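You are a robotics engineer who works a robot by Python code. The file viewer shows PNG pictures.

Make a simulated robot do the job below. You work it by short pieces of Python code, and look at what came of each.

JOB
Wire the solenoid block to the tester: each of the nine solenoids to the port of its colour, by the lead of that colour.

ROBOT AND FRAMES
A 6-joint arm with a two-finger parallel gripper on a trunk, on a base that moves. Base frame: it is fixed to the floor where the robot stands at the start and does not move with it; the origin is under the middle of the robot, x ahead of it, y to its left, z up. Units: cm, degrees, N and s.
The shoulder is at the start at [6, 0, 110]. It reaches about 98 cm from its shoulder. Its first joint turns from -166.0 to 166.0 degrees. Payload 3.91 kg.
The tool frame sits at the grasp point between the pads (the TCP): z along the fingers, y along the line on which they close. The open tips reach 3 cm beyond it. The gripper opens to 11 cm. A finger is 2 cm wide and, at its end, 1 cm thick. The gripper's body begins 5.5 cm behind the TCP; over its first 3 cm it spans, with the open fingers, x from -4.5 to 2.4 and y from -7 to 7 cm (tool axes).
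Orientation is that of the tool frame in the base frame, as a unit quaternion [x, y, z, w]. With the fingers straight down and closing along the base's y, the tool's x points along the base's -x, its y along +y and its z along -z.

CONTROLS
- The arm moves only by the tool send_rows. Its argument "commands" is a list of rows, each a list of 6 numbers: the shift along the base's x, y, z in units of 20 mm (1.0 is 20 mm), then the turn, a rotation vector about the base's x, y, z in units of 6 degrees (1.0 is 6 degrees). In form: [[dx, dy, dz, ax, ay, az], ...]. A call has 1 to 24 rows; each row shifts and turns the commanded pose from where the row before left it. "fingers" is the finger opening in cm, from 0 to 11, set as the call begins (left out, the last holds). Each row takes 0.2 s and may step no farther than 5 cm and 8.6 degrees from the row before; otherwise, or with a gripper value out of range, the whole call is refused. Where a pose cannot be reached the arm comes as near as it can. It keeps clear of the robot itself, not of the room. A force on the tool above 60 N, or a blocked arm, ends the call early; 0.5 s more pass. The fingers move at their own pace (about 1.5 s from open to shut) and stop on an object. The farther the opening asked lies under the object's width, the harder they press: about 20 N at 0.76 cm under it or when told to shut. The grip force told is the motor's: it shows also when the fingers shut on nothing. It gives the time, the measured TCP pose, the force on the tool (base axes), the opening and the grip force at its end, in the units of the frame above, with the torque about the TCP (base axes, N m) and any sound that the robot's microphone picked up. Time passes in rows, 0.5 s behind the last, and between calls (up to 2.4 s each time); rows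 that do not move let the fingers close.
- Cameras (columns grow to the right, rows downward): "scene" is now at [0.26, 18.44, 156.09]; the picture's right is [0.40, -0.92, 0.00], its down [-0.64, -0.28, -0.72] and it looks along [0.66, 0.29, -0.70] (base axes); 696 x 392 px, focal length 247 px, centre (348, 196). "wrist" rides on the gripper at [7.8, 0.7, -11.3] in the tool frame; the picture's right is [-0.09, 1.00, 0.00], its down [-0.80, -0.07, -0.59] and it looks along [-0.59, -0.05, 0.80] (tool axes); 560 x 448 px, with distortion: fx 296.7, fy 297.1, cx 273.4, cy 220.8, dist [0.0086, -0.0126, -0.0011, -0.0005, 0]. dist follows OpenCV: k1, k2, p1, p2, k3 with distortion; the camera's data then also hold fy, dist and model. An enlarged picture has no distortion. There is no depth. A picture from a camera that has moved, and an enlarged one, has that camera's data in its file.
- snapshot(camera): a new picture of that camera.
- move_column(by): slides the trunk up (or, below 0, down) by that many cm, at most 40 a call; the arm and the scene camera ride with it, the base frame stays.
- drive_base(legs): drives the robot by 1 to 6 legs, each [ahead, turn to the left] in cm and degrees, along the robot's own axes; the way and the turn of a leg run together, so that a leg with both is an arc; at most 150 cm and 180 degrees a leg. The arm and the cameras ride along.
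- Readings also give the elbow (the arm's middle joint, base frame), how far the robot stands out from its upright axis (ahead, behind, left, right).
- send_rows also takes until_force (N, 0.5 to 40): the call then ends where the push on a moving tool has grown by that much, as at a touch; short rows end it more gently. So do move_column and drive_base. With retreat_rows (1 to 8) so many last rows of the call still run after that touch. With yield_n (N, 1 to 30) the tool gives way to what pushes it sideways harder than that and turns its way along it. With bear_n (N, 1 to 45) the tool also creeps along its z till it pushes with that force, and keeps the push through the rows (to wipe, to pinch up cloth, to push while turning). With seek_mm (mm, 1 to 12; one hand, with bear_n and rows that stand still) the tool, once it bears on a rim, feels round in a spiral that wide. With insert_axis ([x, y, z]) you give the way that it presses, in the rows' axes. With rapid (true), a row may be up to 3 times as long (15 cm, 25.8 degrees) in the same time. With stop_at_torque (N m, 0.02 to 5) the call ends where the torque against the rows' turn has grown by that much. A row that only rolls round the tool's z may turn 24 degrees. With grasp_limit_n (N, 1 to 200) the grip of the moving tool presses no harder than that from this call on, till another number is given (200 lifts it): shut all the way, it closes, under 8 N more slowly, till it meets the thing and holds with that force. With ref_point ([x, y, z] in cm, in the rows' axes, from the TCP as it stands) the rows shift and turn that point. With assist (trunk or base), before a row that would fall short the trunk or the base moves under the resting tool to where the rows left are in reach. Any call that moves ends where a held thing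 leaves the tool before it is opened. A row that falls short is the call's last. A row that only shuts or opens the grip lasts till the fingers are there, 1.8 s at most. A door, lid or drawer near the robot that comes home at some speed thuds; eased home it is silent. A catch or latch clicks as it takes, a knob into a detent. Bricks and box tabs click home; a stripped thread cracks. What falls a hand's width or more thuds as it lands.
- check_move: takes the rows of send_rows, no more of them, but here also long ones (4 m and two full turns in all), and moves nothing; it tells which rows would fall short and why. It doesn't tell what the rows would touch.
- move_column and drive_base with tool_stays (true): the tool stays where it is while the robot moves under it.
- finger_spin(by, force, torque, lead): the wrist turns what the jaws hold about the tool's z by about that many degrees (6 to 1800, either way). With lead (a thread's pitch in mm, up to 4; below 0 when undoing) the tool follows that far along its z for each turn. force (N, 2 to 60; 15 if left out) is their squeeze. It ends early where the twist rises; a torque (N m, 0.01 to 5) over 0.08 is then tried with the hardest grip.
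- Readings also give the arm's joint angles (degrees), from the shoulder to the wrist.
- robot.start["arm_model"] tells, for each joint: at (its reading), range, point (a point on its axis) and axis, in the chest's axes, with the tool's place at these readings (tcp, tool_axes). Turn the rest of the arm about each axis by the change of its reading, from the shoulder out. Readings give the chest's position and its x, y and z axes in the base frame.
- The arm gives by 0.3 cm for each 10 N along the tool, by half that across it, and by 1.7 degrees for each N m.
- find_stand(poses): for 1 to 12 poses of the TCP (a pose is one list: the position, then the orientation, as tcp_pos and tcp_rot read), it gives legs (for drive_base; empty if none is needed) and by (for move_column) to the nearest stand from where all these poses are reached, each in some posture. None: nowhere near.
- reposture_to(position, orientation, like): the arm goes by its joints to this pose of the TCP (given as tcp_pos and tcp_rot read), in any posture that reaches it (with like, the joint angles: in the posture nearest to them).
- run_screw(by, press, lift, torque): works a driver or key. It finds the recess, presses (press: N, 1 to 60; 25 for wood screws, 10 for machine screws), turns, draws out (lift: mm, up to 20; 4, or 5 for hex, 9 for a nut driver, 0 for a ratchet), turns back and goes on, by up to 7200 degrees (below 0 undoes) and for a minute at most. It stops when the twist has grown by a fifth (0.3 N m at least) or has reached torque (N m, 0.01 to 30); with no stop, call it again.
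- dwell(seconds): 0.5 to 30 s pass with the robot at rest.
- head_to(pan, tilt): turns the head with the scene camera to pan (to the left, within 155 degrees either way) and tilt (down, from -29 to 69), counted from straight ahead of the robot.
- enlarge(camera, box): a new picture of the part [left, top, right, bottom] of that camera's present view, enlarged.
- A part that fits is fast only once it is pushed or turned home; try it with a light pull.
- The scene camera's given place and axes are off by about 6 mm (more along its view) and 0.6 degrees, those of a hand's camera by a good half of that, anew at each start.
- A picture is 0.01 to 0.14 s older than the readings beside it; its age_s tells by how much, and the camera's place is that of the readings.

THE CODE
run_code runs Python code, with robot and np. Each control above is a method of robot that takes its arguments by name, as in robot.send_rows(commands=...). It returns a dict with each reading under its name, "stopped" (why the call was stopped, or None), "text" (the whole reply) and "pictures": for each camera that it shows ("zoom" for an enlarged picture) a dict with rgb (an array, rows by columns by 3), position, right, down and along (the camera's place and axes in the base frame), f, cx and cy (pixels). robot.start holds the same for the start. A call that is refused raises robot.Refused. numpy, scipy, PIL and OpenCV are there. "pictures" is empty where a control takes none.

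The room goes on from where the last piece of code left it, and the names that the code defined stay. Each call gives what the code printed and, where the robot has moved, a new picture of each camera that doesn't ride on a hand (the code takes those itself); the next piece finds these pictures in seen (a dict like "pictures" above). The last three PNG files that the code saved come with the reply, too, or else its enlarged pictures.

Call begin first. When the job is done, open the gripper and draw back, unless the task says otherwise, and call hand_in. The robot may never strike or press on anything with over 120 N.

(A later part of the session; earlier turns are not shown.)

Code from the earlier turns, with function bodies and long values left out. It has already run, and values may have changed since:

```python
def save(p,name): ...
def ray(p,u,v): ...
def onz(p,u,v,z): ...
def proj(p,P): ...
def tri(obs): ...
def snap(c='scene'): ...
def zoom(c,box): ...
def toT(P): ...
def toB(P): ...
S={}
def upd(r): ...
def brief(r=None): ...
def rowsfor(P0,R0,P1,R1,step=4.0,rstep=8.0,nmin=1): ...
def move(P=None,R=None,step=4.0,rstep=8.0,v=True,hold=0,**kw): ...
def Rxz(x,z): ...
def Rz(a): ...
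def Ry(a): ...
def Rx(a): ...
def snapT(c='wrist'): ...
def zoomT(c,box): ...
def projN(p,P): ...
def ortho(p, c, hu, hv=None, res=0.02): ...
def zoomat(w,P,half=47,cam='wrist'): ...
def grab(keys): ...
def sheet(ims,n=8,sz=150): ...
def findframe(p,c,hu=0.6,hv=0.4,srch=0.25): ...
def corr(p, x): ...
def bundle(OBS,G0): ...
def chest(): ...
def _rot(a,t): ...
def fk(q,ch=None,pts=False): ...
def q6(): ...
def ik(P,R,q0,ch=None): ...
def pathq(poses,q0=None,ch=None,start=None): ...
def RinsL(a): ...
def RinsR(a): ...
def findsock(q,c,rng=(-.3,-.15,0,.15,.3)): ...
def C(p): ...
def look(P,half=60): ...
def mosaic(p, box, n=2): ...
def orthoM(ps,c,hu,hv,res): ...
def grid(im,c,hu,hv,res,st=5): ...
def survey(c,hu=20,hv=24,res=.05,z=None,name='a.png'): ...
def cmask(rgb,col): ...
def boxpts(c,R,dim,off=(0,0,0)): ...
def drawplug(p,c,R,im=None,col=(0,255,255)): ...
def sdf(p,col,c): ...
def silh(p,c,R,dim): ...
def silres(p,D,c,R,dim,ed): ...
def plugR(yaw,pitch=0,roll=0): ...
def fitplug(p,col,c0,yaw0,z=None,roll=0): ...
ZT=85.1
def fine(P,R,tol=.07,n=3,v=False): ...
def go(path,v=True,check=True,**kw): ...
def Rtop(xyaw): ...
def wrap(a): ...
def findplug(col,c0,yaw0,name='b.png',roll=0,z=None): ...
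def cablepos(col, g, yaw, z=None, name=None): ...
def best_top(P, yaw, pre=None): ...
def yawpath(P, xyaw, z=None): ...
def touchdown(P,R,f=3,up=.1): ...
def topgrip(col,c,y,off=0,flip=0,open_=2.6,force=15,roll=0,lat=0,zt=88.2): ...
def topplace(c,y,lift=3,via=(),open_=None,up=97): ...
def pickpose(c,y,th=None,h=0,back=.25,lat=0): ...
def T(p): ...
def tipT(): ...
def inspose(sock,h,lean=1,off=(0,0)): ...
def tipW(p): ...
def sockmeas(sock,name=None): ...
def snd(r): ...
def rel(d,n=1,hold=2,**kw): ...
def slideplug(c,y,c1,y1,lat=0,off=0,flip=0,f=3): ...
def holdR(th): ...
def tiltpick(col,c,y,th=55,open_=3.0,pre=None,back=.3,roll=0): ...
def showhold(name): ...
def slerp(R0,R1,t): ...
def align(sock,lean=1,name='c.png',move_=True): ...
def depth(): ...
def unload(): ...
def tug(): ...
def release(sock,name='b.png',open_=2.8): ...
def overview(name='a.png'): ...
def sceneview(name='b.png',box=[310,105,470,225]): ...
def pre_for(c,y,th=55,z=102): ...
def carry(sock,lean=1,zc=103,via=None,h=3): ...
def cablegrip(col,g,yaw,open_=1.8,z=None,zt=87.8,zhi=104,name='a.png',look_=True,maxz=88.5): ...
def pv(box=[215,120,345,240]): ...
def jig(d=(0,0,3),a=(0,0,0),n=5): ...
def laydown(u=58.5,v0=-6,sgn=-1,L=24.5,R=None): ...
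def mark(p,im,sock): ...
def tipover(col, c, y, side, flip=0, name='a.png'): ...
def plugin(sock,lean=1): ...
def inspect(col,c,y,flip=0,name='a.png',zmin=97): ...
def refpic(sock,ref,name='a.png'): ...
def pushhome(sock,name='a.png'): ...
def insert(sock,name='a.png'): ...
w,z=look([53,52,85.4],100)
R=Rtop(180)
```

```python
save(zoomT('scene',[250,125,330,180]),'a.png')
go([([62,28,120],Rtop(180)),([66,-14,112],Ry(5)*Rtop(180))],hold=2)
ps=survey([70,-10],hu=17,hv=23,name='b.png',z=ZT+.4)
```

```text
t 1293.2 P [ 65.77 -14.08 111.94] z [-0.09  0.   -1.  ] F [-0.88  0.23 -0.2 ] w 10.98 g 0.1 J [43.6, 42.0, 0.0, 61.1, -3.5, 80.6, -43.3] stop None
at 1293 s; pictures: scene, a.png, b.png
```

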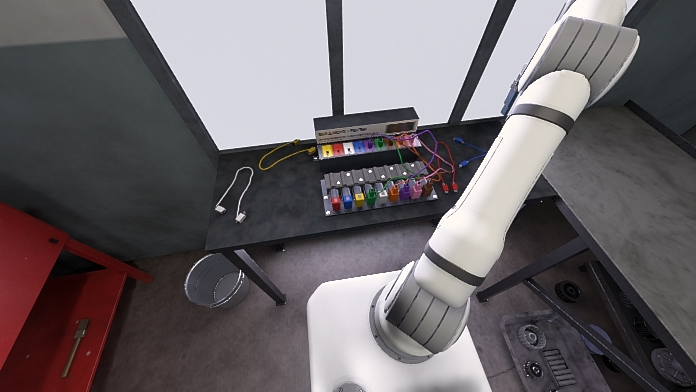

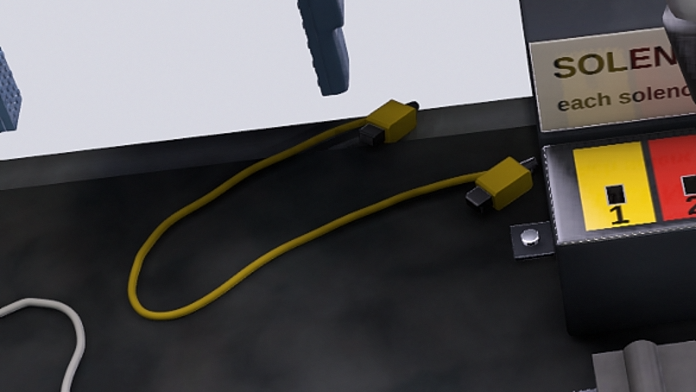

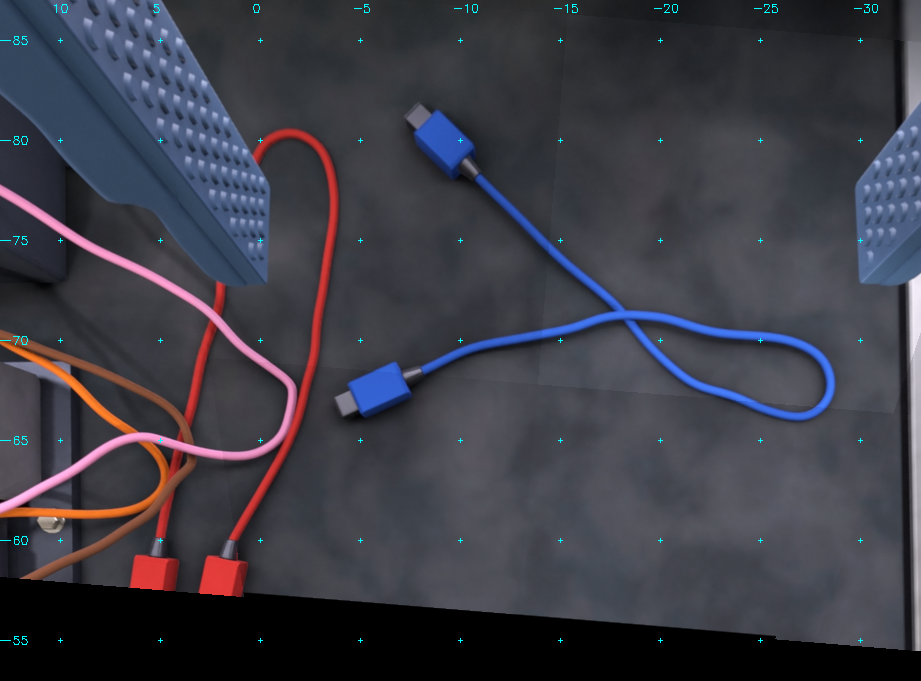

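```python
cablegrip('blue',[66.9,-24.2],71,open_=2.0,name=None,zhi=100)
assert S['r']['width']>.15
R=S['R']
go([([68,-20,98],R),([69,-14,110],R),([66,-12,122],Rtop(100)),([60,-8,137],Rtop(130))],step=1.3,rstep=5)
upd(robot.dwell(seconds=3));save(snapT(),'a.png')
go([([55,28,138],Rtop(160)),([60,64,136],Rtop(180)),([60,66,121],Rtop(180))],step=1.5,rstep=5)
upd(robot.dwell(seconds=5));save(snapT(),'b.png');save(pv([215,100,345,240]),'c.png')
```

```text
blue cable [ 66.99 -24.23  85.4 ] 68.1 [-0.02 -0.09 -0.1 ]
STOP: stopped in row 7: the force on the tool changed by as much as was asked; the commanded pose now lies on the ro
t 1301.3 P [ 67.04 -24.2   88.07] z [-0.  0. -1.] F [-0.5   0.68  1.2 ] w 2.04 g 0.0 J [49.6, 68.4, 0.0, 47.4, 0.0, 64.5, 59.4] stop stopped in row 7: the force on the tool changed by as much as was asked; the commanded pose now lies on the row's line, as far along as the tool got
t 1303.1 P [ 67.06 -24.17  88.07] z [-0. -0. -1.] F [ 1.44 -0.52  0.8 ] w 0.29 g 20.1 J [49.5, 68.1, 0.0, 48.0, -0.4, 63.9, 59.7] stop None
t 1312.6 P [ 60.02  -8.13 136.78] z [-0.  0. -1.] F [ 0.56 -0.29 -0.8 ] w 0.29 g 19.4 J [44.5, 28.4, 0.0, 45.4, 0.0, 106.3, 5.1] stop None
t 1329.3 P [ 59.71  66.13 121.1 ] z [ 0.01 -0.01 -1.  ] F [-0.77 -0.39  0.3 ] w 0.32 g 20.2 J [-40.6, 18.1, 0.0, 85.8, -0.4, 76.2, 40.5] stop None
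at 1334 s; pictures: scene, a.png, b.png, c.png
```

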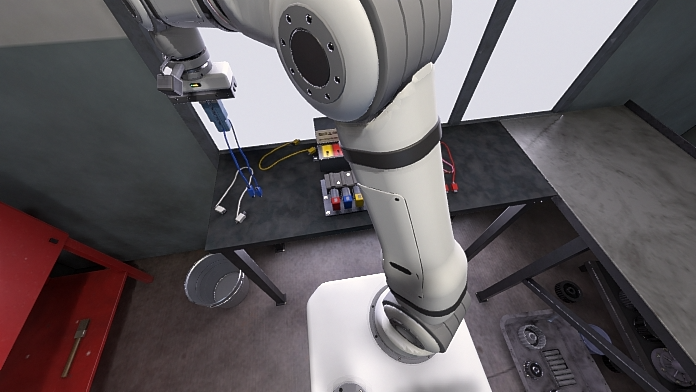

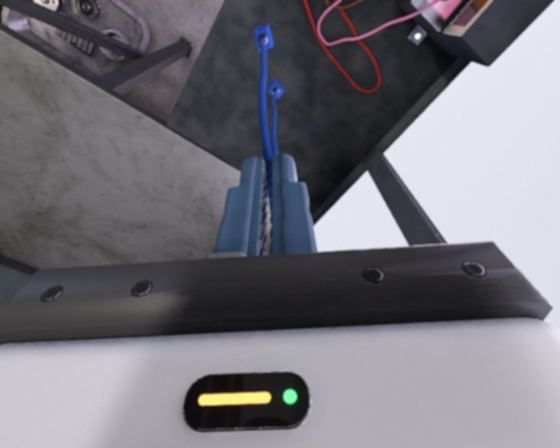

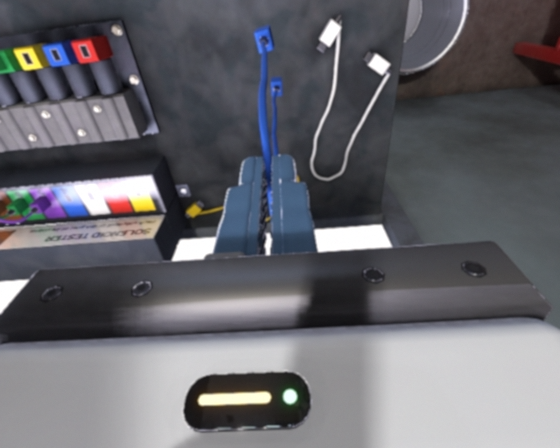

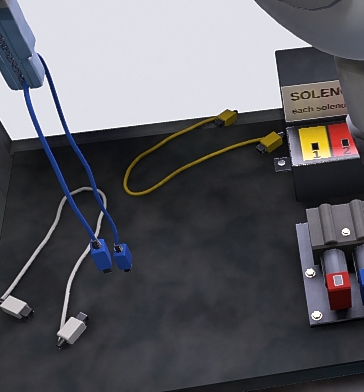

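```python
R=Rtop(180)
go([([60,66-s,88+h],R) for s,h in [(1.5,28),(5,24),(9,19),(13,13),(15.5,6),(16,1.2)]],step=1.2)
rel([0,0,0],1,3,fingers=1.8)
go([(S['P']+[0,1,9],R),([59,60,108],Ry(5)*R)],v=False);rel([0,0,0],1,6,fingers=11)
ps=survey([64,61],hu=16,hv=20,res=.05,name='c.png',z=ZT+.6)
```

```text
t 1342.1 P [60.08 50.02 89.29] z [-0.  0. -1.] F [ 0.58  0.52 -1.  ] w 0.32 g 20.0 J [-24.1, 33.0, 0.0, 121.3, 0.7, 25.8, 23.2] stop None
at 1348 s; pictures: scene, c.png
```

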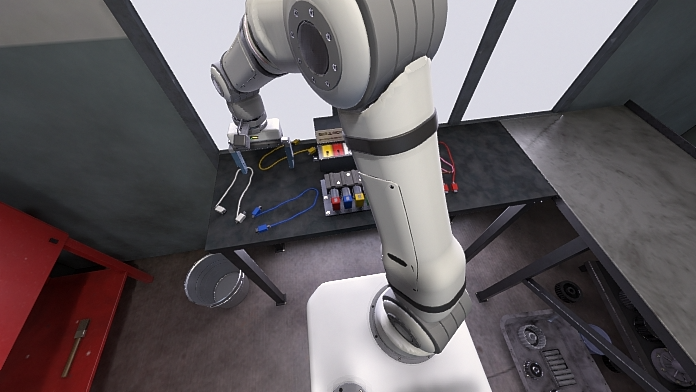

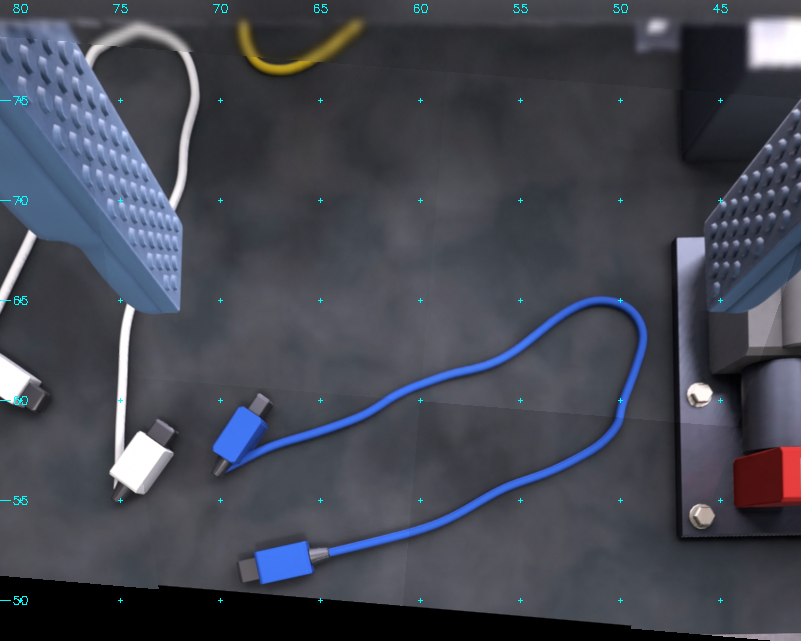

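```python
c,y,roll=inspect('blue',[58.3,69],-32,flip=180,name='c.png',zmin=100)
c,y=topgrip('blue',c,y,off=.6,flip=180,open_=2.3,zt=88.55,roll=roll)
topplace([66,66],100,lift=2,via=[([62,67],35)],up=96)
c,y,roll=inspect('blue',[66,66],100,flip=180,name='c.png',zmin=96);save(snapT(),'a.png')
```

```text
blue roll 90 [58.18 68.92 85.92] -32.0 fits [np.float64(0.074), np.float64(0.057)]
blue plug [58.16 68.94 85.92] -32.0 fit 0.051
no touch 88.55
t 1356.5 P [58.9  68.59 88.55] z [-0.01  0.   -1.  ] F [ 0.21 -0.64  0.4 ] w 1.22 g 15.0 J [-43.1, 42.0, 0.0, 103.0, 0.5, 35.2, 74.6] stop None
no touch 88.67
t 1365.6 P [65.99 66.62 95.96] z [ 0.  0. -1.] F [0.78 0.49 0.8 ] w 2.21 g 0.0 J [-37.0, 38.8, 0.0, 93.8, 0.0, 47.1, -63.0] stop None
blue roll 0 [65.56 70.17 85.72] 111.6 fits [np.float64(0.076), np.float64(0.088)]
at 1367 s; pictures: scene, b.png, c.png, a.png
```

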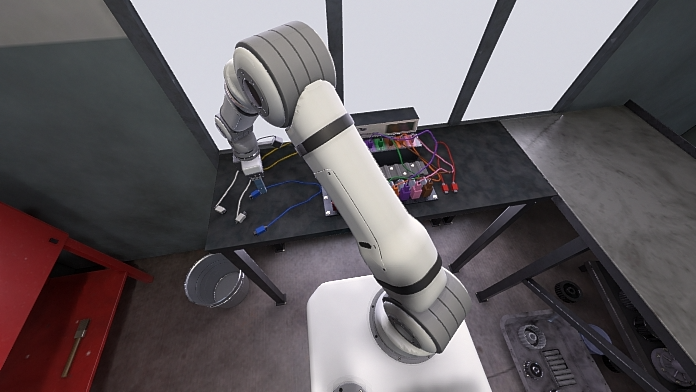

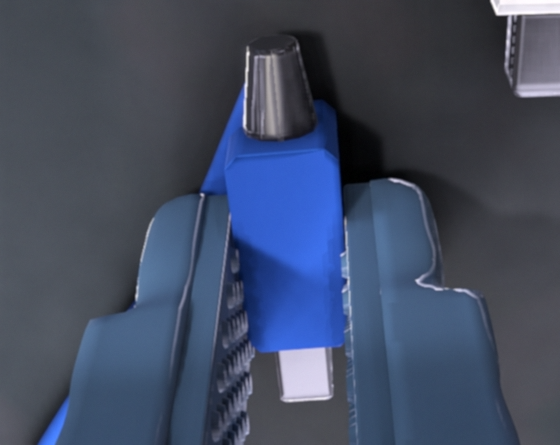

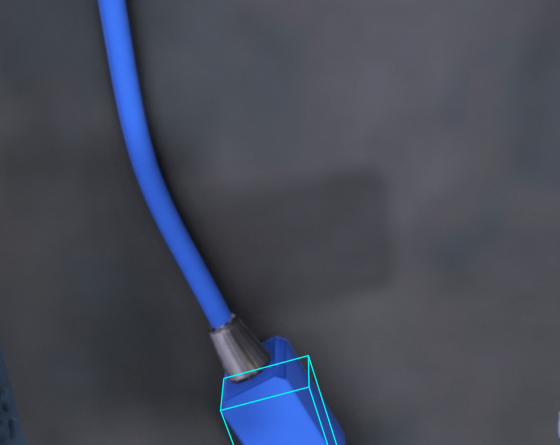

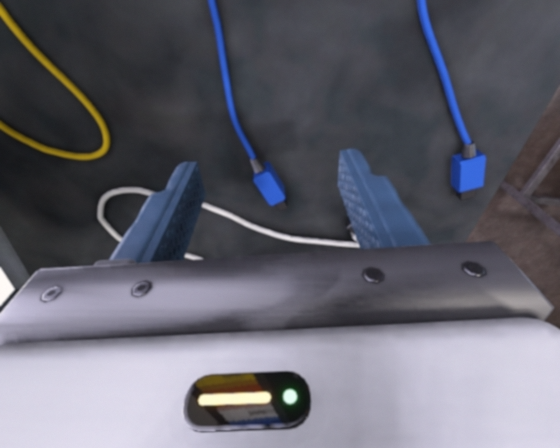

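```python
c,y,roll=inspect('blue',[65.2,70.4],125,name='a.png',zmin=96)
if roll==90:
    c,y=tipover('blue',c,y,-1,name=None)
    c,y,roll=inspect('blue',c,y,name='c.png',zmin=95)
save(snapT(),'b.png')
```

```text
blue roll 90 [65.58 69.5  85.92] 124.8 fits [np.float64(0.089), np.float64(0.045)]
blue plug [65.54 69.8  85.92] 124.2 fit 0.021
t 1381.4 P [65.76 69.98 89.68] z [-0.01  0.   -1.  ] F [ 0.58 -0.19 -0.2 ] w 0.03 g 16.2 J [-39.4, 46.9, 0.0, 89.9, 0.5, 43.4, 4.7] stop None
blue roll 0 [67.   70.99 85.72] 127.6 fits [np.float64(0.042), np.float64(0.084)]
at 1388 s; pictures: scene, a.png, c.png, b.png
```

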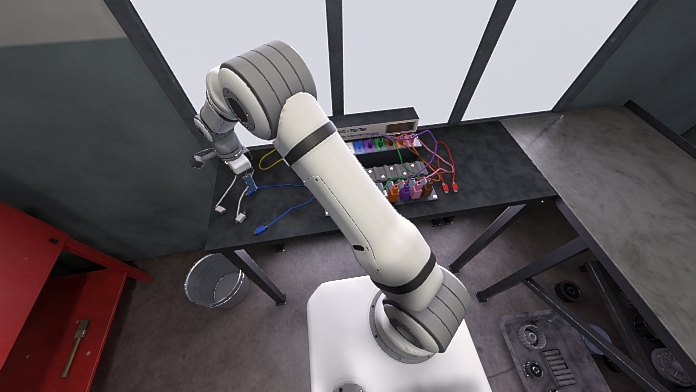

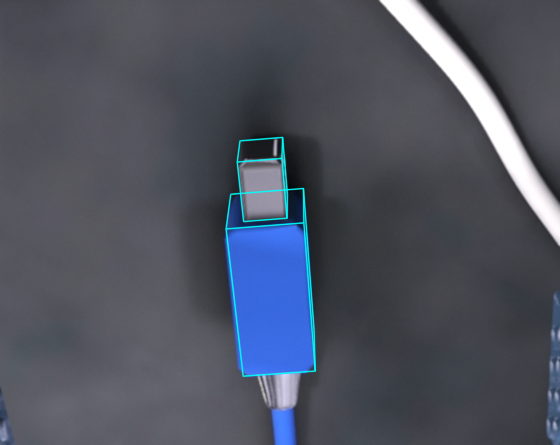

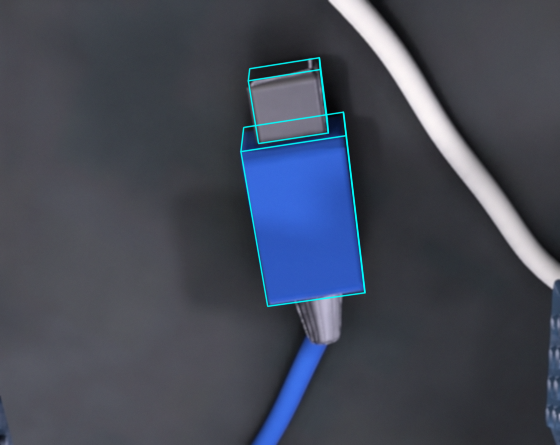

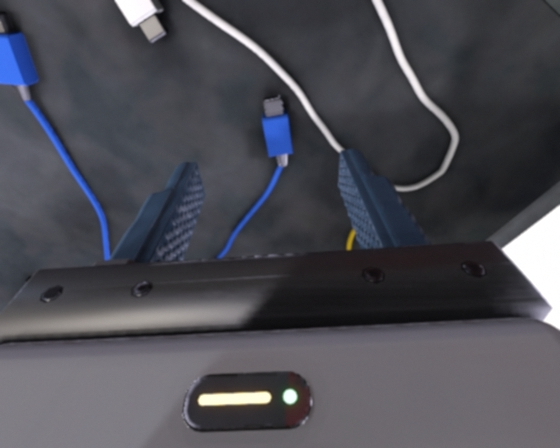

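```python
BOX={'deck':([72,9.5,85],[79.5,47.4,92.2]),'panel':([79.3,9.5,85],[87,47.4,98.7]),'block':([54.5,11,85],[68.6,45.5,90.6]),'window':([87.5,-60,0],[100,120,200])}
def clear(q):
    P,M,pts=fk(q,pts=True);wr=pts[4];el=pts[2];fa=pts[3]
    segs=[(P-M[:,2]*12,wr),(wr,fa),(fa,el)];X_=np.concatenate([np.linspace(a,b,12) for a,b in segs])
    return {k:round(float(np.linalg.norm(np.maximum(0,np.maximum(np.array(a)-X_,X_-np.array(b))),axis=1).min()),1) for k,(a,b) in BOX.items()}
def checkpick(c,y,pre):
    P1,R1=pickpose(c,y,h=4);qs,e,m=pathq(pre+[(P1+[0,0,2],R1),pickpose(c,y)]);cl=clear(qs[-1]);print('pick',qs[-1],'margins',m,cl);return m.min()>1.5 and e<.1 and min(cl.values())>7
slideplug(c,y,[65,69.5],130,lat=.2)
rel([0,0,0],1,4,fingers=6)
c,y,sc=findplug('blue',[65,69.5],130,None)
pre=pre_for(c,y,z=97)
if checkpick(c,y,pre): tiltpick('blue',c,y,pre=pre)
```

```text
STOP: stopped in row 6: the force on the tool changed by as much as was asked; the commanded pose now lies on the ro
t 1392.1 P [66.81 70.77 89.26] z [ 0. -0. -1.] F [-0.16 -0.38  0.3 ] w 0.0 g 0.0 J [-39.6, 48.8, 0.0, 86.5, -0.2, 44.6, 92.3] stop stopped in row 6: the force on the tool changed by as much as was asked; the commanded pose now lies on the row's line, as far along as the tool got
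t 1394.0 P [64.85 69.49 89.29] z [-0.  0. -1.] F [ 1.4  -0.11  3.2 ] w 0.0 g 0.8 J [-39.8, 46.2, 0.0, 92.1, 0.1, 41.8, 89.3] stop None
blue plug [65.58 70.23 85.72] 133.4 fit 0.052
pick [-22.85  62.29  77.5   52.36  75.44  38.61] margins [125.99  55.71  58.74 111.64  36.91  87.51] {'deck': 11.6, 'panel': 9.1, 'block': 16.8, 'window': 8.9}
blue plug [65.63 70.03 85.72] 134.4 fit 0.038
blue plug [65.64 70.11 85.72] 133.8 fit 0.032
STOP: stopped in row 5: the force on the tool changed by as much as was asked; the commanded pose now lies on the ro
touch 87.6
corner z 84.99005680432688
in tool [-0.45  0.1   2.89] along 0.22 hold [-0.48  0.04  2.85]
t 1405.2 P [67.15 68.3  87.53] z [-0.57  0.59 -0.58] F [0.8 1.3 0.5] w 1.52 g 20.1 J [-22.5, 62.5, 0.0, 77.0, 51.7, 76.0, 37.9] stop None
at 1406 s; pictures: scene, a.png, b.png
```

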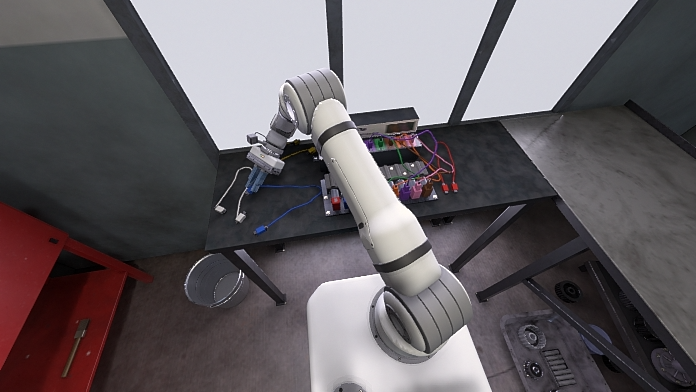

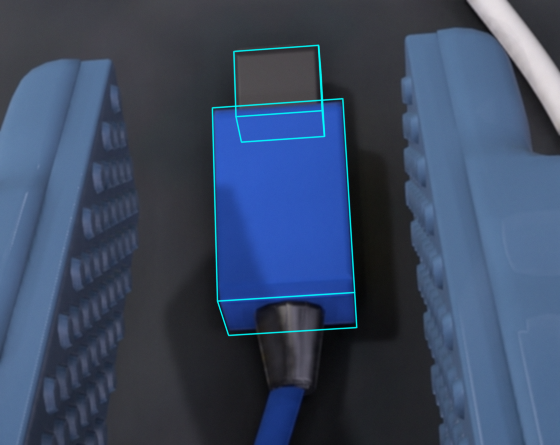

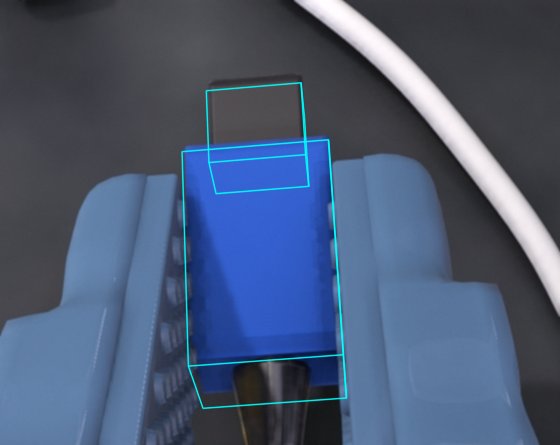

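```python
carry('p3',zc=104,via=[([71,62,104],Rtop(100)),([74,48,106],RinsL(15))])
save(snapT(),'d.png')
if plugin('p3'):
    go([([68,48,114],Rtop(110)),([60,56,111],Ry(5)*Rtop(180))],fingers=11,hold=2)
    ps=survey([64,54],hu=16,hv=22,name='c.png',z=ZT+.6)
```

```text
t 1414.8 P [75.14 34.31 99.38] z [ 0.01 -0.57 -0.82] F [ 0.1  -0.01 -0.2 ] w 1.52 g 20.2 J [-14.3, 38.1, 0.0, 95.6, -38.9, 61.6, 126.9] stop None
p3 ok True seen-model [ 0.09 -0.08  0.  ] size [1.29 0.88] q 64 | sock-tip [ 0.17 -0.07 -1.11] by size [ 0.17 -0.13 -1.15] | reading tip [-0.01  0.04  1.43]
p3 ok True seen-model [-0.01 -0.05  0.  ] size [1.3  0.88] q 57 | sock-tip [ 0.07  0.04 -1.13] by size [ 0.07  0.03 -1.14] | reading tip [ 0.05 -0.15  1.3 ]
p3 ok True seen-model [-0.   -0.05  0.  ] size [1.3  0.88] q 58 | sock-tip [ 0.08  0.03 -1.12] by size [ 0.08  0.   -1.14] | reading tip [ 0.05 -0.14  1.29]
p3 ok True seen-model [ 0.06 -0.04  0.  ] size [1.29 0.88] q 58 | sock-tip [-0.03  0.08 -1.14] by size [-0.03 -0.01 -1.21] | reading tip [ 0.13 -0.16  1.32]
first stop depth 0.24 [-1.24 -0.83 -0.7 ] True
push travel 0.71 [-3.18 -0.33  1.  ] True []
push travel 0.79 [-3.09 -0.35  2.2 ] True []
push travel 0.81 [-4.12 -1.2   2.5 ] True []
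tug [-0.86 -0.06 -2.37] depth 1.03 1.03 1.03
t 1436.3 P [ 75.05  38.74 106.9 ] z [ 0.01 -0.58 -0.82] F [-0.2  -0.68 -0.4 ] w 2.79 g 0.1 J [-18.8, 34.1, 0.0, 89.6, -35.4, 72.0, 123.6] stop None
t 1440.1 P [ 60.24  56.09 111.01] z [-0.09 -0.   -1.  ] F [ 0.6 -0.7  0.2] w 10.96 g 0.0 J [-29.8, 16.8, 0.0, 104.0, 2.7, 63.7, 28.4] stop None
at 1440 s; pictures: scene, a.png, b.png, c.png
```

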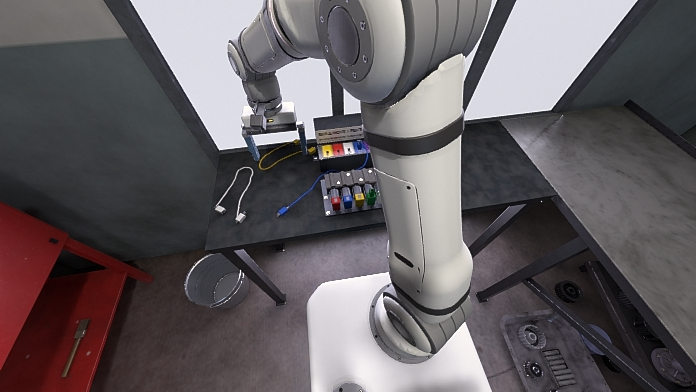

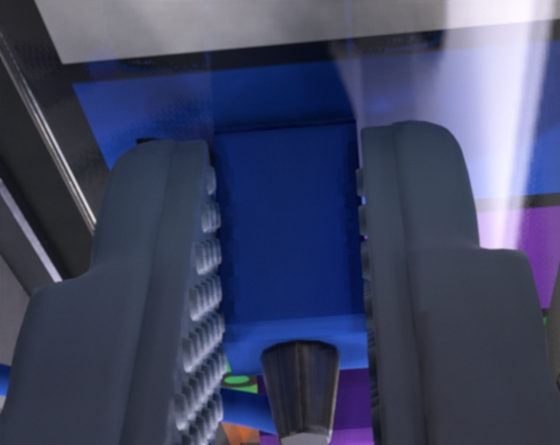

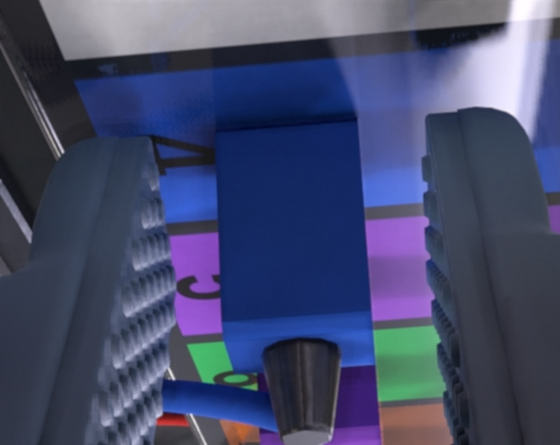

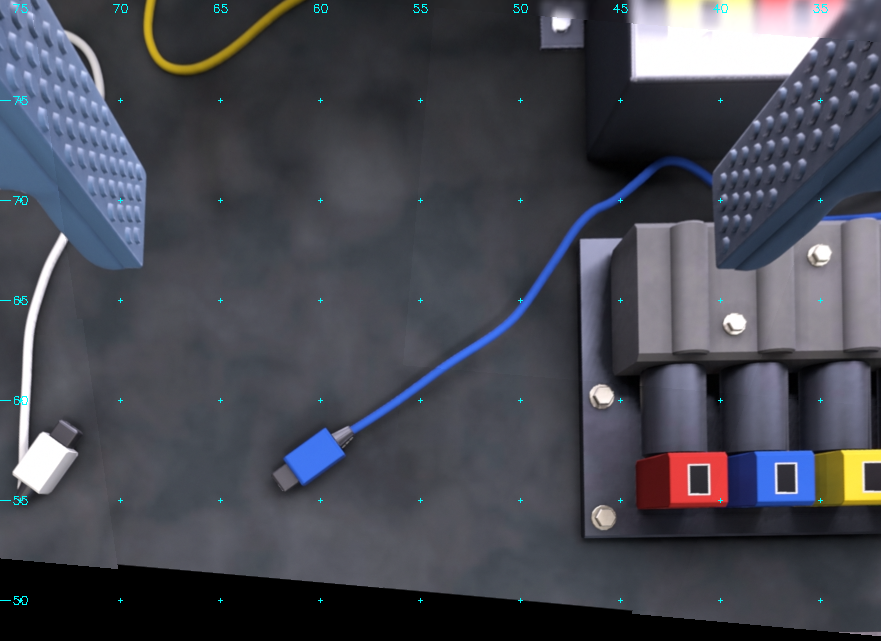

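```python
c,y,roll=inspect('blue',[57.3,60.3],127,name='c.png',zmin=103)
assert roll==0
pre=pre_for(c,y,z=98)
if checkpick(c,y,pre):
    tiltpick('blue',c,y,pre=pre)
    assert 1.4<S['r']['width']<1.6
    carry('s1',zc=102,via=[([57,52,103],Rtop(95))])
    save(snapT(),'d.png')
    plugin('s1')
```

```text
blue roll 0 [57.27 60.38 85.72] 126.2 fits [np.float64(0.038), np.float64(0.082)]
pick [-15.3   50.74 107.32  57.58  64.99  22.63] margins [129.35  67.26  32.58 106.42  46.88  83.6 ] {'deck': 7.4, 'panel': 10.9, 'block': 6.4, 'window': 19.1}
at 1443 s; pictures: scene, c.png
```

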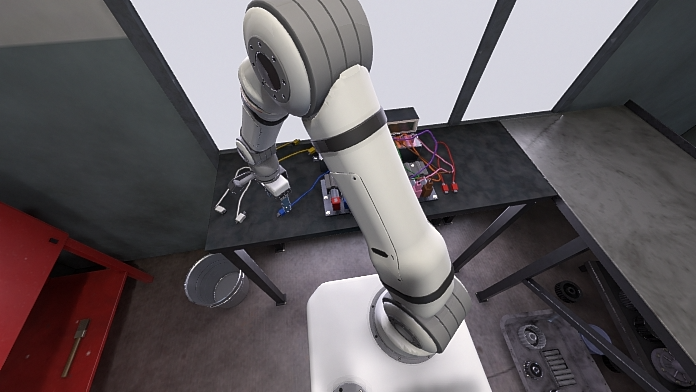

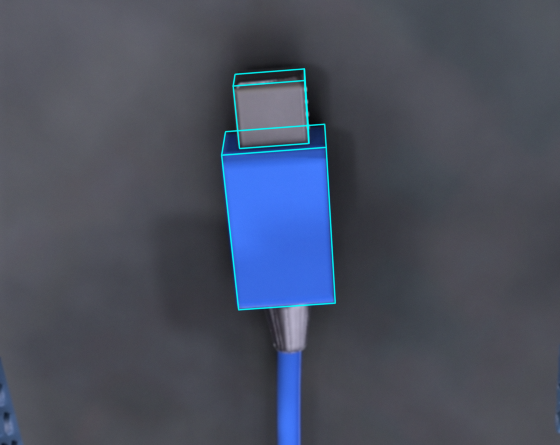

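```python
slideplug(c,y,[57,62.6],138,lat=0)
rel([0,0,0],1,4,fingers=6)
c,y,sc=findplug('blue',[57,62.4],135,None)
pre=pre_for(c,y,z=97)
if checkpick(c,y,pre):
    tiltpick('blue',c,y,pre=pre)
    assert 1.4<S['r']['width']<1.6
    carry('s1',zc=102,via=[([57,52,103],Rtop(95))])
    save(snapT(),'d.png')
    plugin('s1')
```

```text
STOP: stopped in row 6: the force on the tool changed by as much as was asked; the commanded pose now lies on the ro
t 1447.2 P [57.2  60.51 89.13] z [ 0.  0. -1.] F [0.5  0.63 1.5 ] w 0.02 g 14.3 J [-37.2, 35.3, 0.0, 116.0, 0.0, 28.7, 91.0] stop stopped in row 6: the force on the tool changed by as much as was asked; the commanded pose now lies on the row's line, as far along as the tool got
t 1448.8 P [57.   62.51 89.25] z [ 0.   -0.01 -1.  ] F [-0.52 -1.44  3.6 ] w 0.02 g 14.1 J [-39.6, 36.3, 0.0, 113.8, -0.7, 30.1, 81.9] stop None
blue plug [56.96 61.47 85.72] 121.1 fit 0.047
pick [-15.97  49.89 110.38  63.4   62.14  21.62] margins [128.08  68.11  32.08 100.6   50.12  77.26] {'deck': 8.5, 'panel': 12.6, 'block': 6.7, 'window': 20.8}
at 1451 s; pictures: scene, 1746_zoom.png
```

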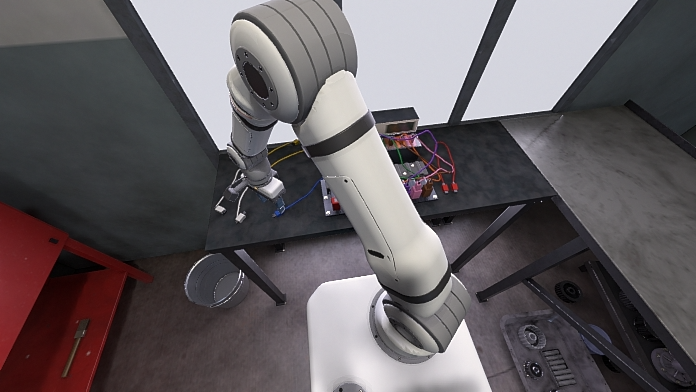

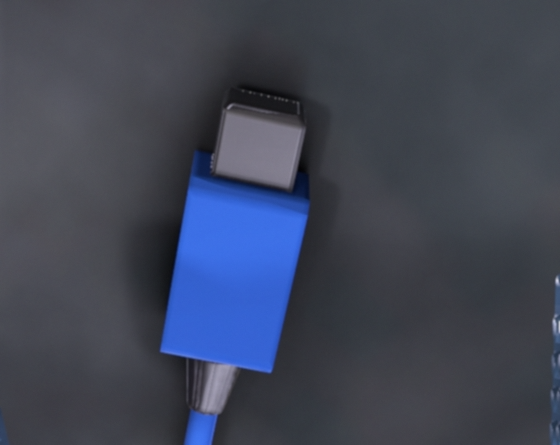

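```python
def checkpick(c,y,pre):
    P1,R1=pickpose(c,y,h=4);qs,e,m=pathq(pre+[(P1+[0,0,2],R1),pickpose(c,y)]);cl=clear(qs[-1]);print('pick',qs[-1],'margins',m,cl);return m.min()>1.5 and e<.1 and min(cl.values())>6
tiltpick('blue',c,y,pre=pre)
assert 1.4<S['r']['width']<1.6
carry('s1',zc=102,via=[([57,52,103],Rtop(95))])
save(snapT(),'d.png')
plugin('s1')
```

```text
blue plug [57.01 61.56 85.72] 121.2 fit 0.034
blue plug [56.99 61.66 85.72] 121.8 fit 0.033
STOP: stopped in row 5: the force on the tool changed by as much as was asked; the commanded pose now lies on the ro
touch 87.47
corner z 85.1290321897374
in tool [-0.39 -0.01  2.78] along 0.17 hold [-0.51  0.04  2.81]
t 1459.8 P [58.37 59.65 87.64] z [-0.44  0.7  -0.57] F [ 0.07 -0.21  0.4 ] w 1.51 g 19.8 J [-15.9, 50.2, 0.0, 109.5, 62.3, 62.9, 22.3] stop None
t 1466.7 P [55.77 41.28 97.49] z [ 0.01 -0.57 -0.82] F [-0.44  0.47 -0.3 ] w 1.51 g 20.1 J [-30.4, 24.9, 0.0, 125.4, -37.1, 55.0, 147.9] stop None
s1 ok True seen-model [-0.01 -0.23  0.  ] size [1.31 0.88] q 126 | sock-tip [ 0.05 -0.22 -1.34] by size [ 0.06 -0.14 -1.28] | reading tip [-0.02  0.16  1.3 ]
s1 ok True seen-model [0.18 0.07 0.  ] size [1.29 0.87] q 117 | sock-tip [-0.06  0.05 -1.16] by size [-0.07 -0.09 -1.26] | reading tip [ 0.12 -0.05  1.16]
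s1 ok True seen-model [ 0.1  -0.05  0.  ] size [1.29 0.87] q 124 | sock-tip [ 0.06  0.09 -1.27] by size [ 0.06 -0.03 -1.36] | reading tip [ 0.04 -0.12  1.38]
first stop depth 0.3 [-0.55 -0.32 -2.5 ] True
push travel 0.6 [-0.16 -1.09 -0.1 ] True []
push travel 0.6 [-0.44 -0.24  0.9 ] True []
tug [-0.3  -2.49 -2.28] depth 0.9 0.9 0.9
t 1484.4 P [ 55.87  46.   105.34] z [ 0.01 -0.57 -0.82] F [-0.28  0.14  0.4 ] w 2.79 g 0.1 J [-35.8, 18.6, 0.0, 118.4, -30.6, 67.7, 143.3] stop None
at 1484 s; pictures: scene, c.png, a.png, b.png
```

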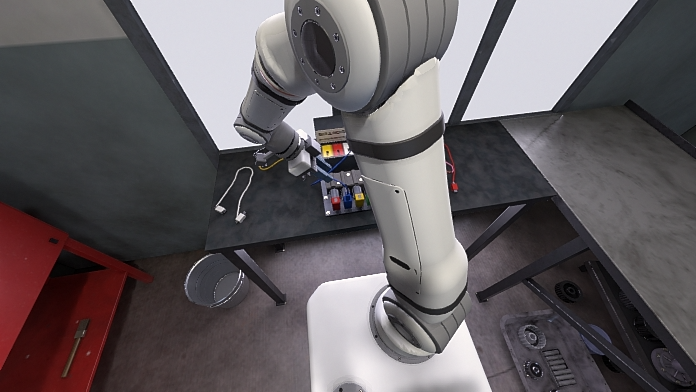

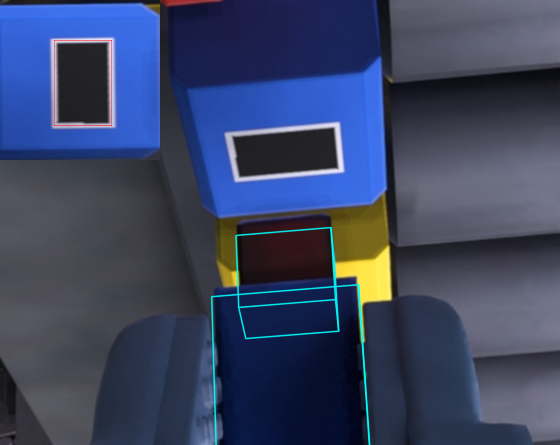

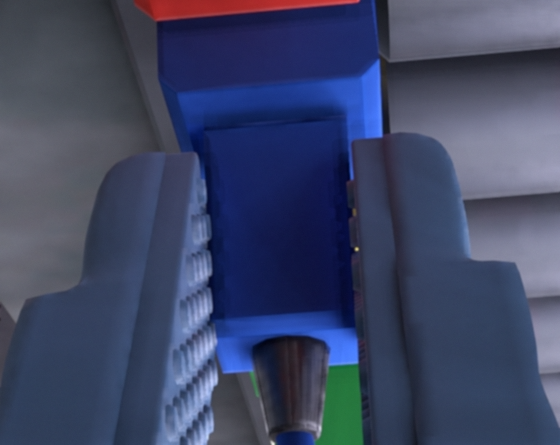

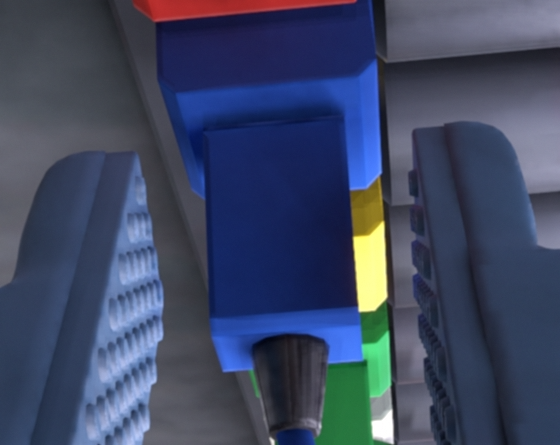

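```python
go([([58,44,117],Rtop(110))],v=False)
go([([63,34,118],Ry(8)*Rtop(180))],fingers=11,hold=4,v=False);w1=C(snapT());save(w1,'a.png')
go([([62,54,116],Rtop(100))],hold=3,v=False);w2=C(snapT());save(w2,'b.png')
go([([62,72,110],Ry(5)*Rtop(180))],hold=2,v=False);save(zoomT('scene',[290,120,400,225]),'c.png')
```

```text
at 1494 s; pictures: scene, a.png, b.png, c.png
```

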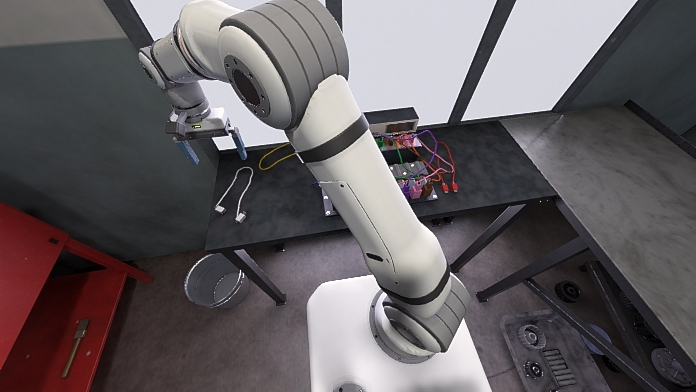

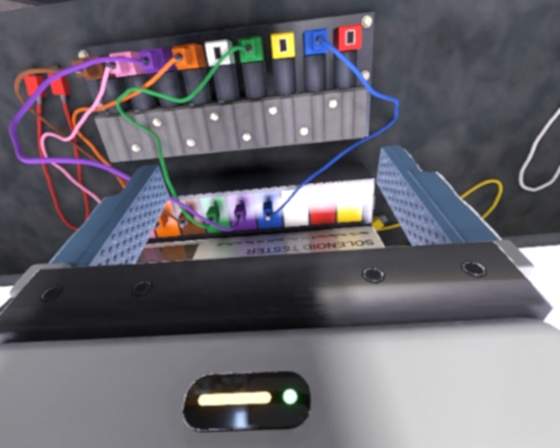

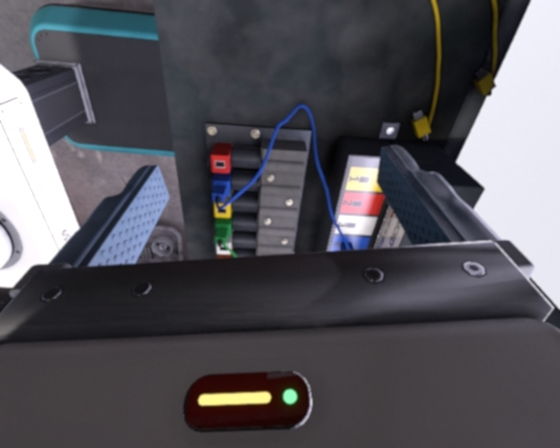

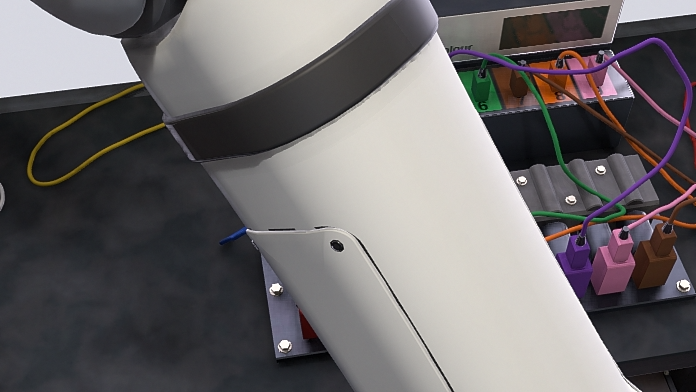

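```python
go([([72,72,104],Rtop(150))],v=False)
w,z=look([77,74,85.4],80);save(grid(ortho(z,[76,74,85.4],5,5,.02),[76,74],5,5,.02,2),'a.png')
cablegrip('white',[78.5,74.2],95,open_=1.8,name=None,zhi=98)
assert S['r']['width']>.15
R=S['R']
go([([74,74,99],R),([66,73,110],R),([62,69,117],Rtop(140)),([61,66,117],Rtop(180))],step=1.3,rstep=5)
upd(robot.dwell(seconds=5));save(pv([215,100,345,240]),'b.png')
R=Rtop(180)
go([([60.5,66-s,88+h],R) for s,h in [(1.5,26),(4.5,22.5),(8,18),(11.5,12.5),(13.5,6),(14,1.2)]],step=1.2)
rel([0,0,0],1,3,fingers=1.8)
go([(S['P']+[0,1,11],R),([59,62,108],Ry(5)*R)],v=False);rel([0,0,0],1,6,fingers=11)
ps=survey([64,62],hu=16,hv=20,res=.05,name='c.png',z=ZT+.6)
```

```text
white cable [78.9  74.23 85.4 ] 89.6 [-0.11 -0.4  -0.26]
STOP: stopped in row 7: the force on the tool changed by as much as was asked; the commanded pose now lies on the ro
t 1501.6 P [78.96 74.18 87.97] z [-0.   -0.01 -1.  ] F [ 0.08 -0.11  1.  ] w 1.8 g 0.0 J [-35.7, 67.2, 0.0, 49.8, -0.3, 63.0, 120.6] stop stopped in row 7: the force on the tool changed by as much as was asked; the commanded pose now lies on the row's line, as far along as the tool got
t 1503.3 P [78.98 74.35 88.  ] z [-0.   -0.01 -1.  ] F [-1.43 -0.8   1.4 ] w 0.34 g 20.1 J [-35.7, 67.1, 0.0, 50.0, -0.3, 62.9, 120.6] stop None
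t 1511.8 P [ 60.85  65.99 117.12] z [-0. -0. -1.] F [-0.15  1.03 -0.7 ] w 0.33 g 20.4 J [-39.5, 20.3, 0.0, 89.0, 0.0, 71.0, 39.2] stop None
t 1523.5 P [60.65 51.87 89.14] z [-0. -0. -1.] F [ 0.11 -0.62 -0.3 ] w 0.33 g 20.0 J [-26.0, 34.1, 0.0, 119.0, 0.0, 27.1, 25.8] stop None
at 1529 s; pictures: scene, a.png, b.png, c.png
```

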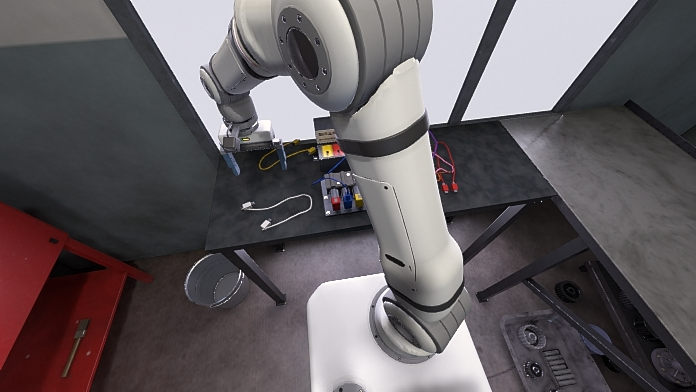

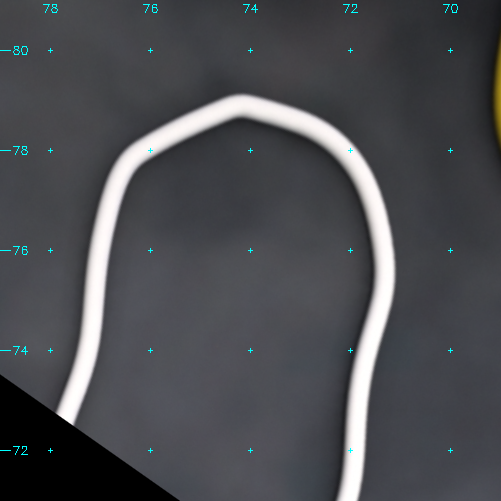

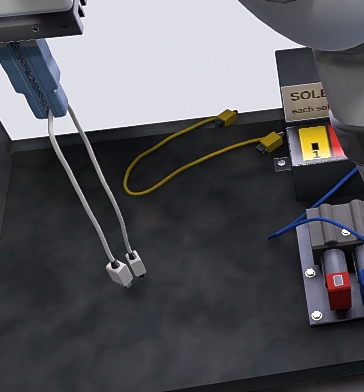

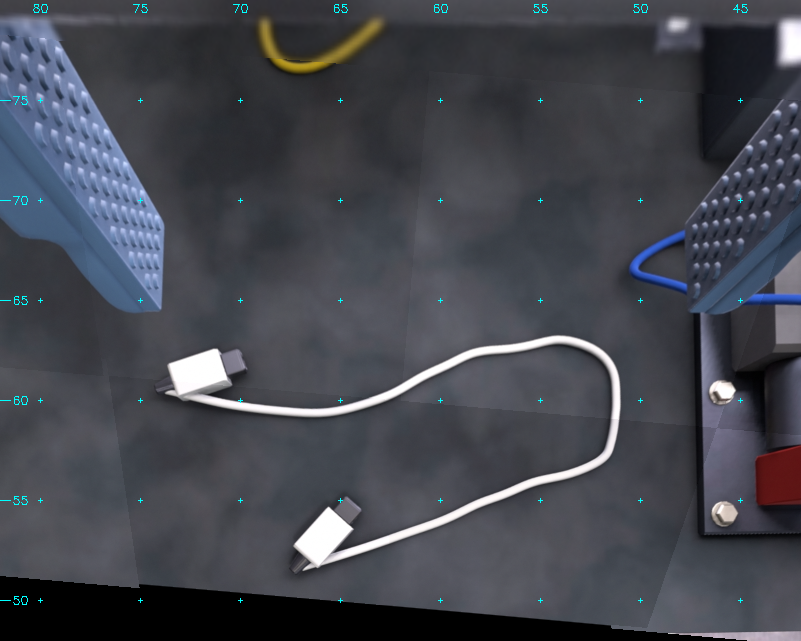

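```python
c,y,roll=inspect('white',[61.3,72.1],-72,flip=180,name='c.png',zmin=100)
c,y=topgrip('white',c,y,off=.6,flip=180,open_=2.4,zt=88.65,roll=roll)
topplace([65,74],110,lift=2,via=[([64,73.5],-10),([65.5,74],50)],up=96)
go([(S['P']+[0,0,2],S['R'])],fingers=9,hold=4,v=False);w=C(snapT());save(grid(ortho(w,[64,72,86],9,9,.04),[64,72],9,9,.04,2),'a.png');print(S['r']['width'])
```

```text
white roll 0 [61.17 72.02 85.72] -72.3 fits [np.float64(0.056), np.float64(0.067)]
white plug [61.25 71.62 85.72] -70.4 fit 0.067
no touch 88.84
t 1539.0 P [61.59 71.   88.79] z [-0.01  0.   -1.  ] F [-0.29 -0.56  0.1 ] w 1.51 g 12.9 J [-42.9, 45.4, 0.0, 95.1, 0.7, 39.7, 112.5] stop None
no touch 88.78
t 1549.7 P [64.74 74.73 95.96] z [ 0.01  0.   -1.  ] F [-0.44 -0.24 -0.5 ] w 2.54 g 0.1 J [-43.6, 44.1, 0.0, 83.4, -0.2, 52.2, -66.6] stop None
8.95
at 1551 s; pictures: scene, c.png, b.png, a.png
```

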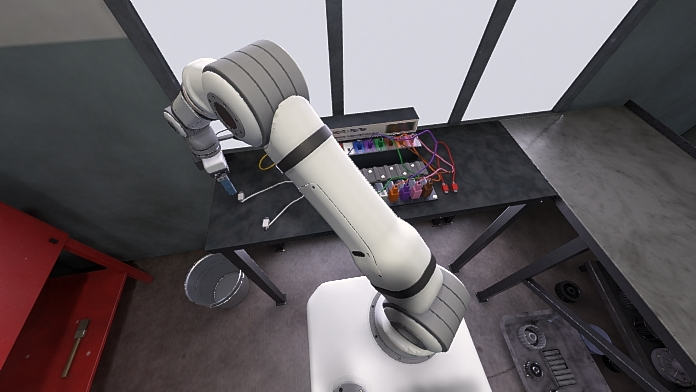

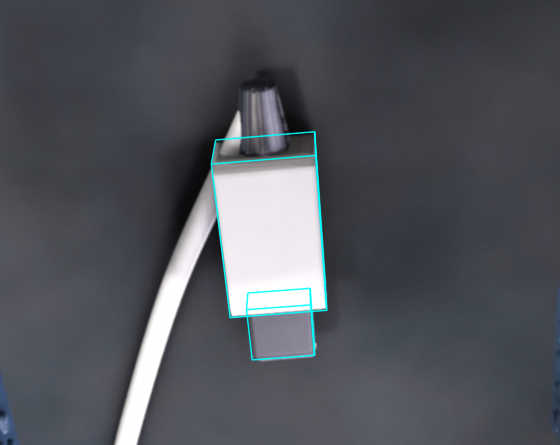

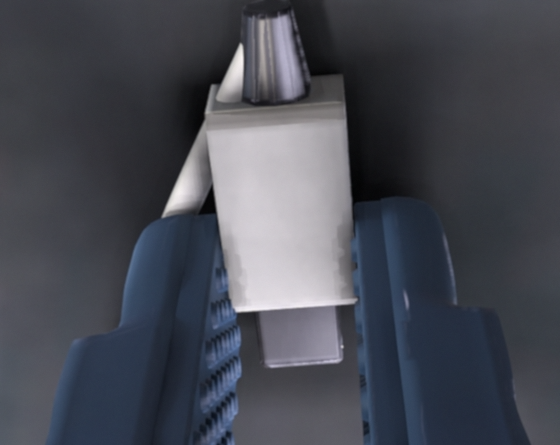

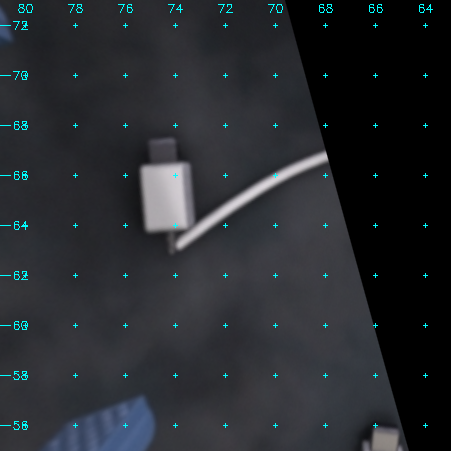

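```python
c,y=topgrip('white',np.array([65.1,74.4]),0,off=.6,flip=180,open_=2.3,zt=88.55)
topplace([65,75],125,lift=1.5,via=[([66,75],60)],up=96)
c,y,roll=inspect('white',[65,75],120,name='c.png',zmin=96);save(snapT(),'a.png')
```

```text
white plug [65.26 74.22 85.72] 4.6 fit 0.061
no touch 88.59
t 1559.7 P [65.97 74.21 88.56] z [ 0.   -0.01 -1.  ] F [ 0.75 -0.41  0.2 ] w 1.52 g 12.7 J [-42.7, 51.4, 0.0, 82.6, -0.6, 46.2, 38.7] stop None
no touch 88.57
t 1567.5 P [64.71 75.36 96.09] z [-0.01  0.01 -1.  ] F [ 0.65  0.31 -0.5 ] w 2.53 g 0.1 J [-44.0, 44.8, 0.0, 82.2, 0.6, 53.0, -81.5] stop None
white roll 90 [64.66 75.41 85.92] 192.1 fits [np.float64(0.076), np.float64(0.045)]
at 1574 s; pictures: scene, b.png, c.png, a.png
```

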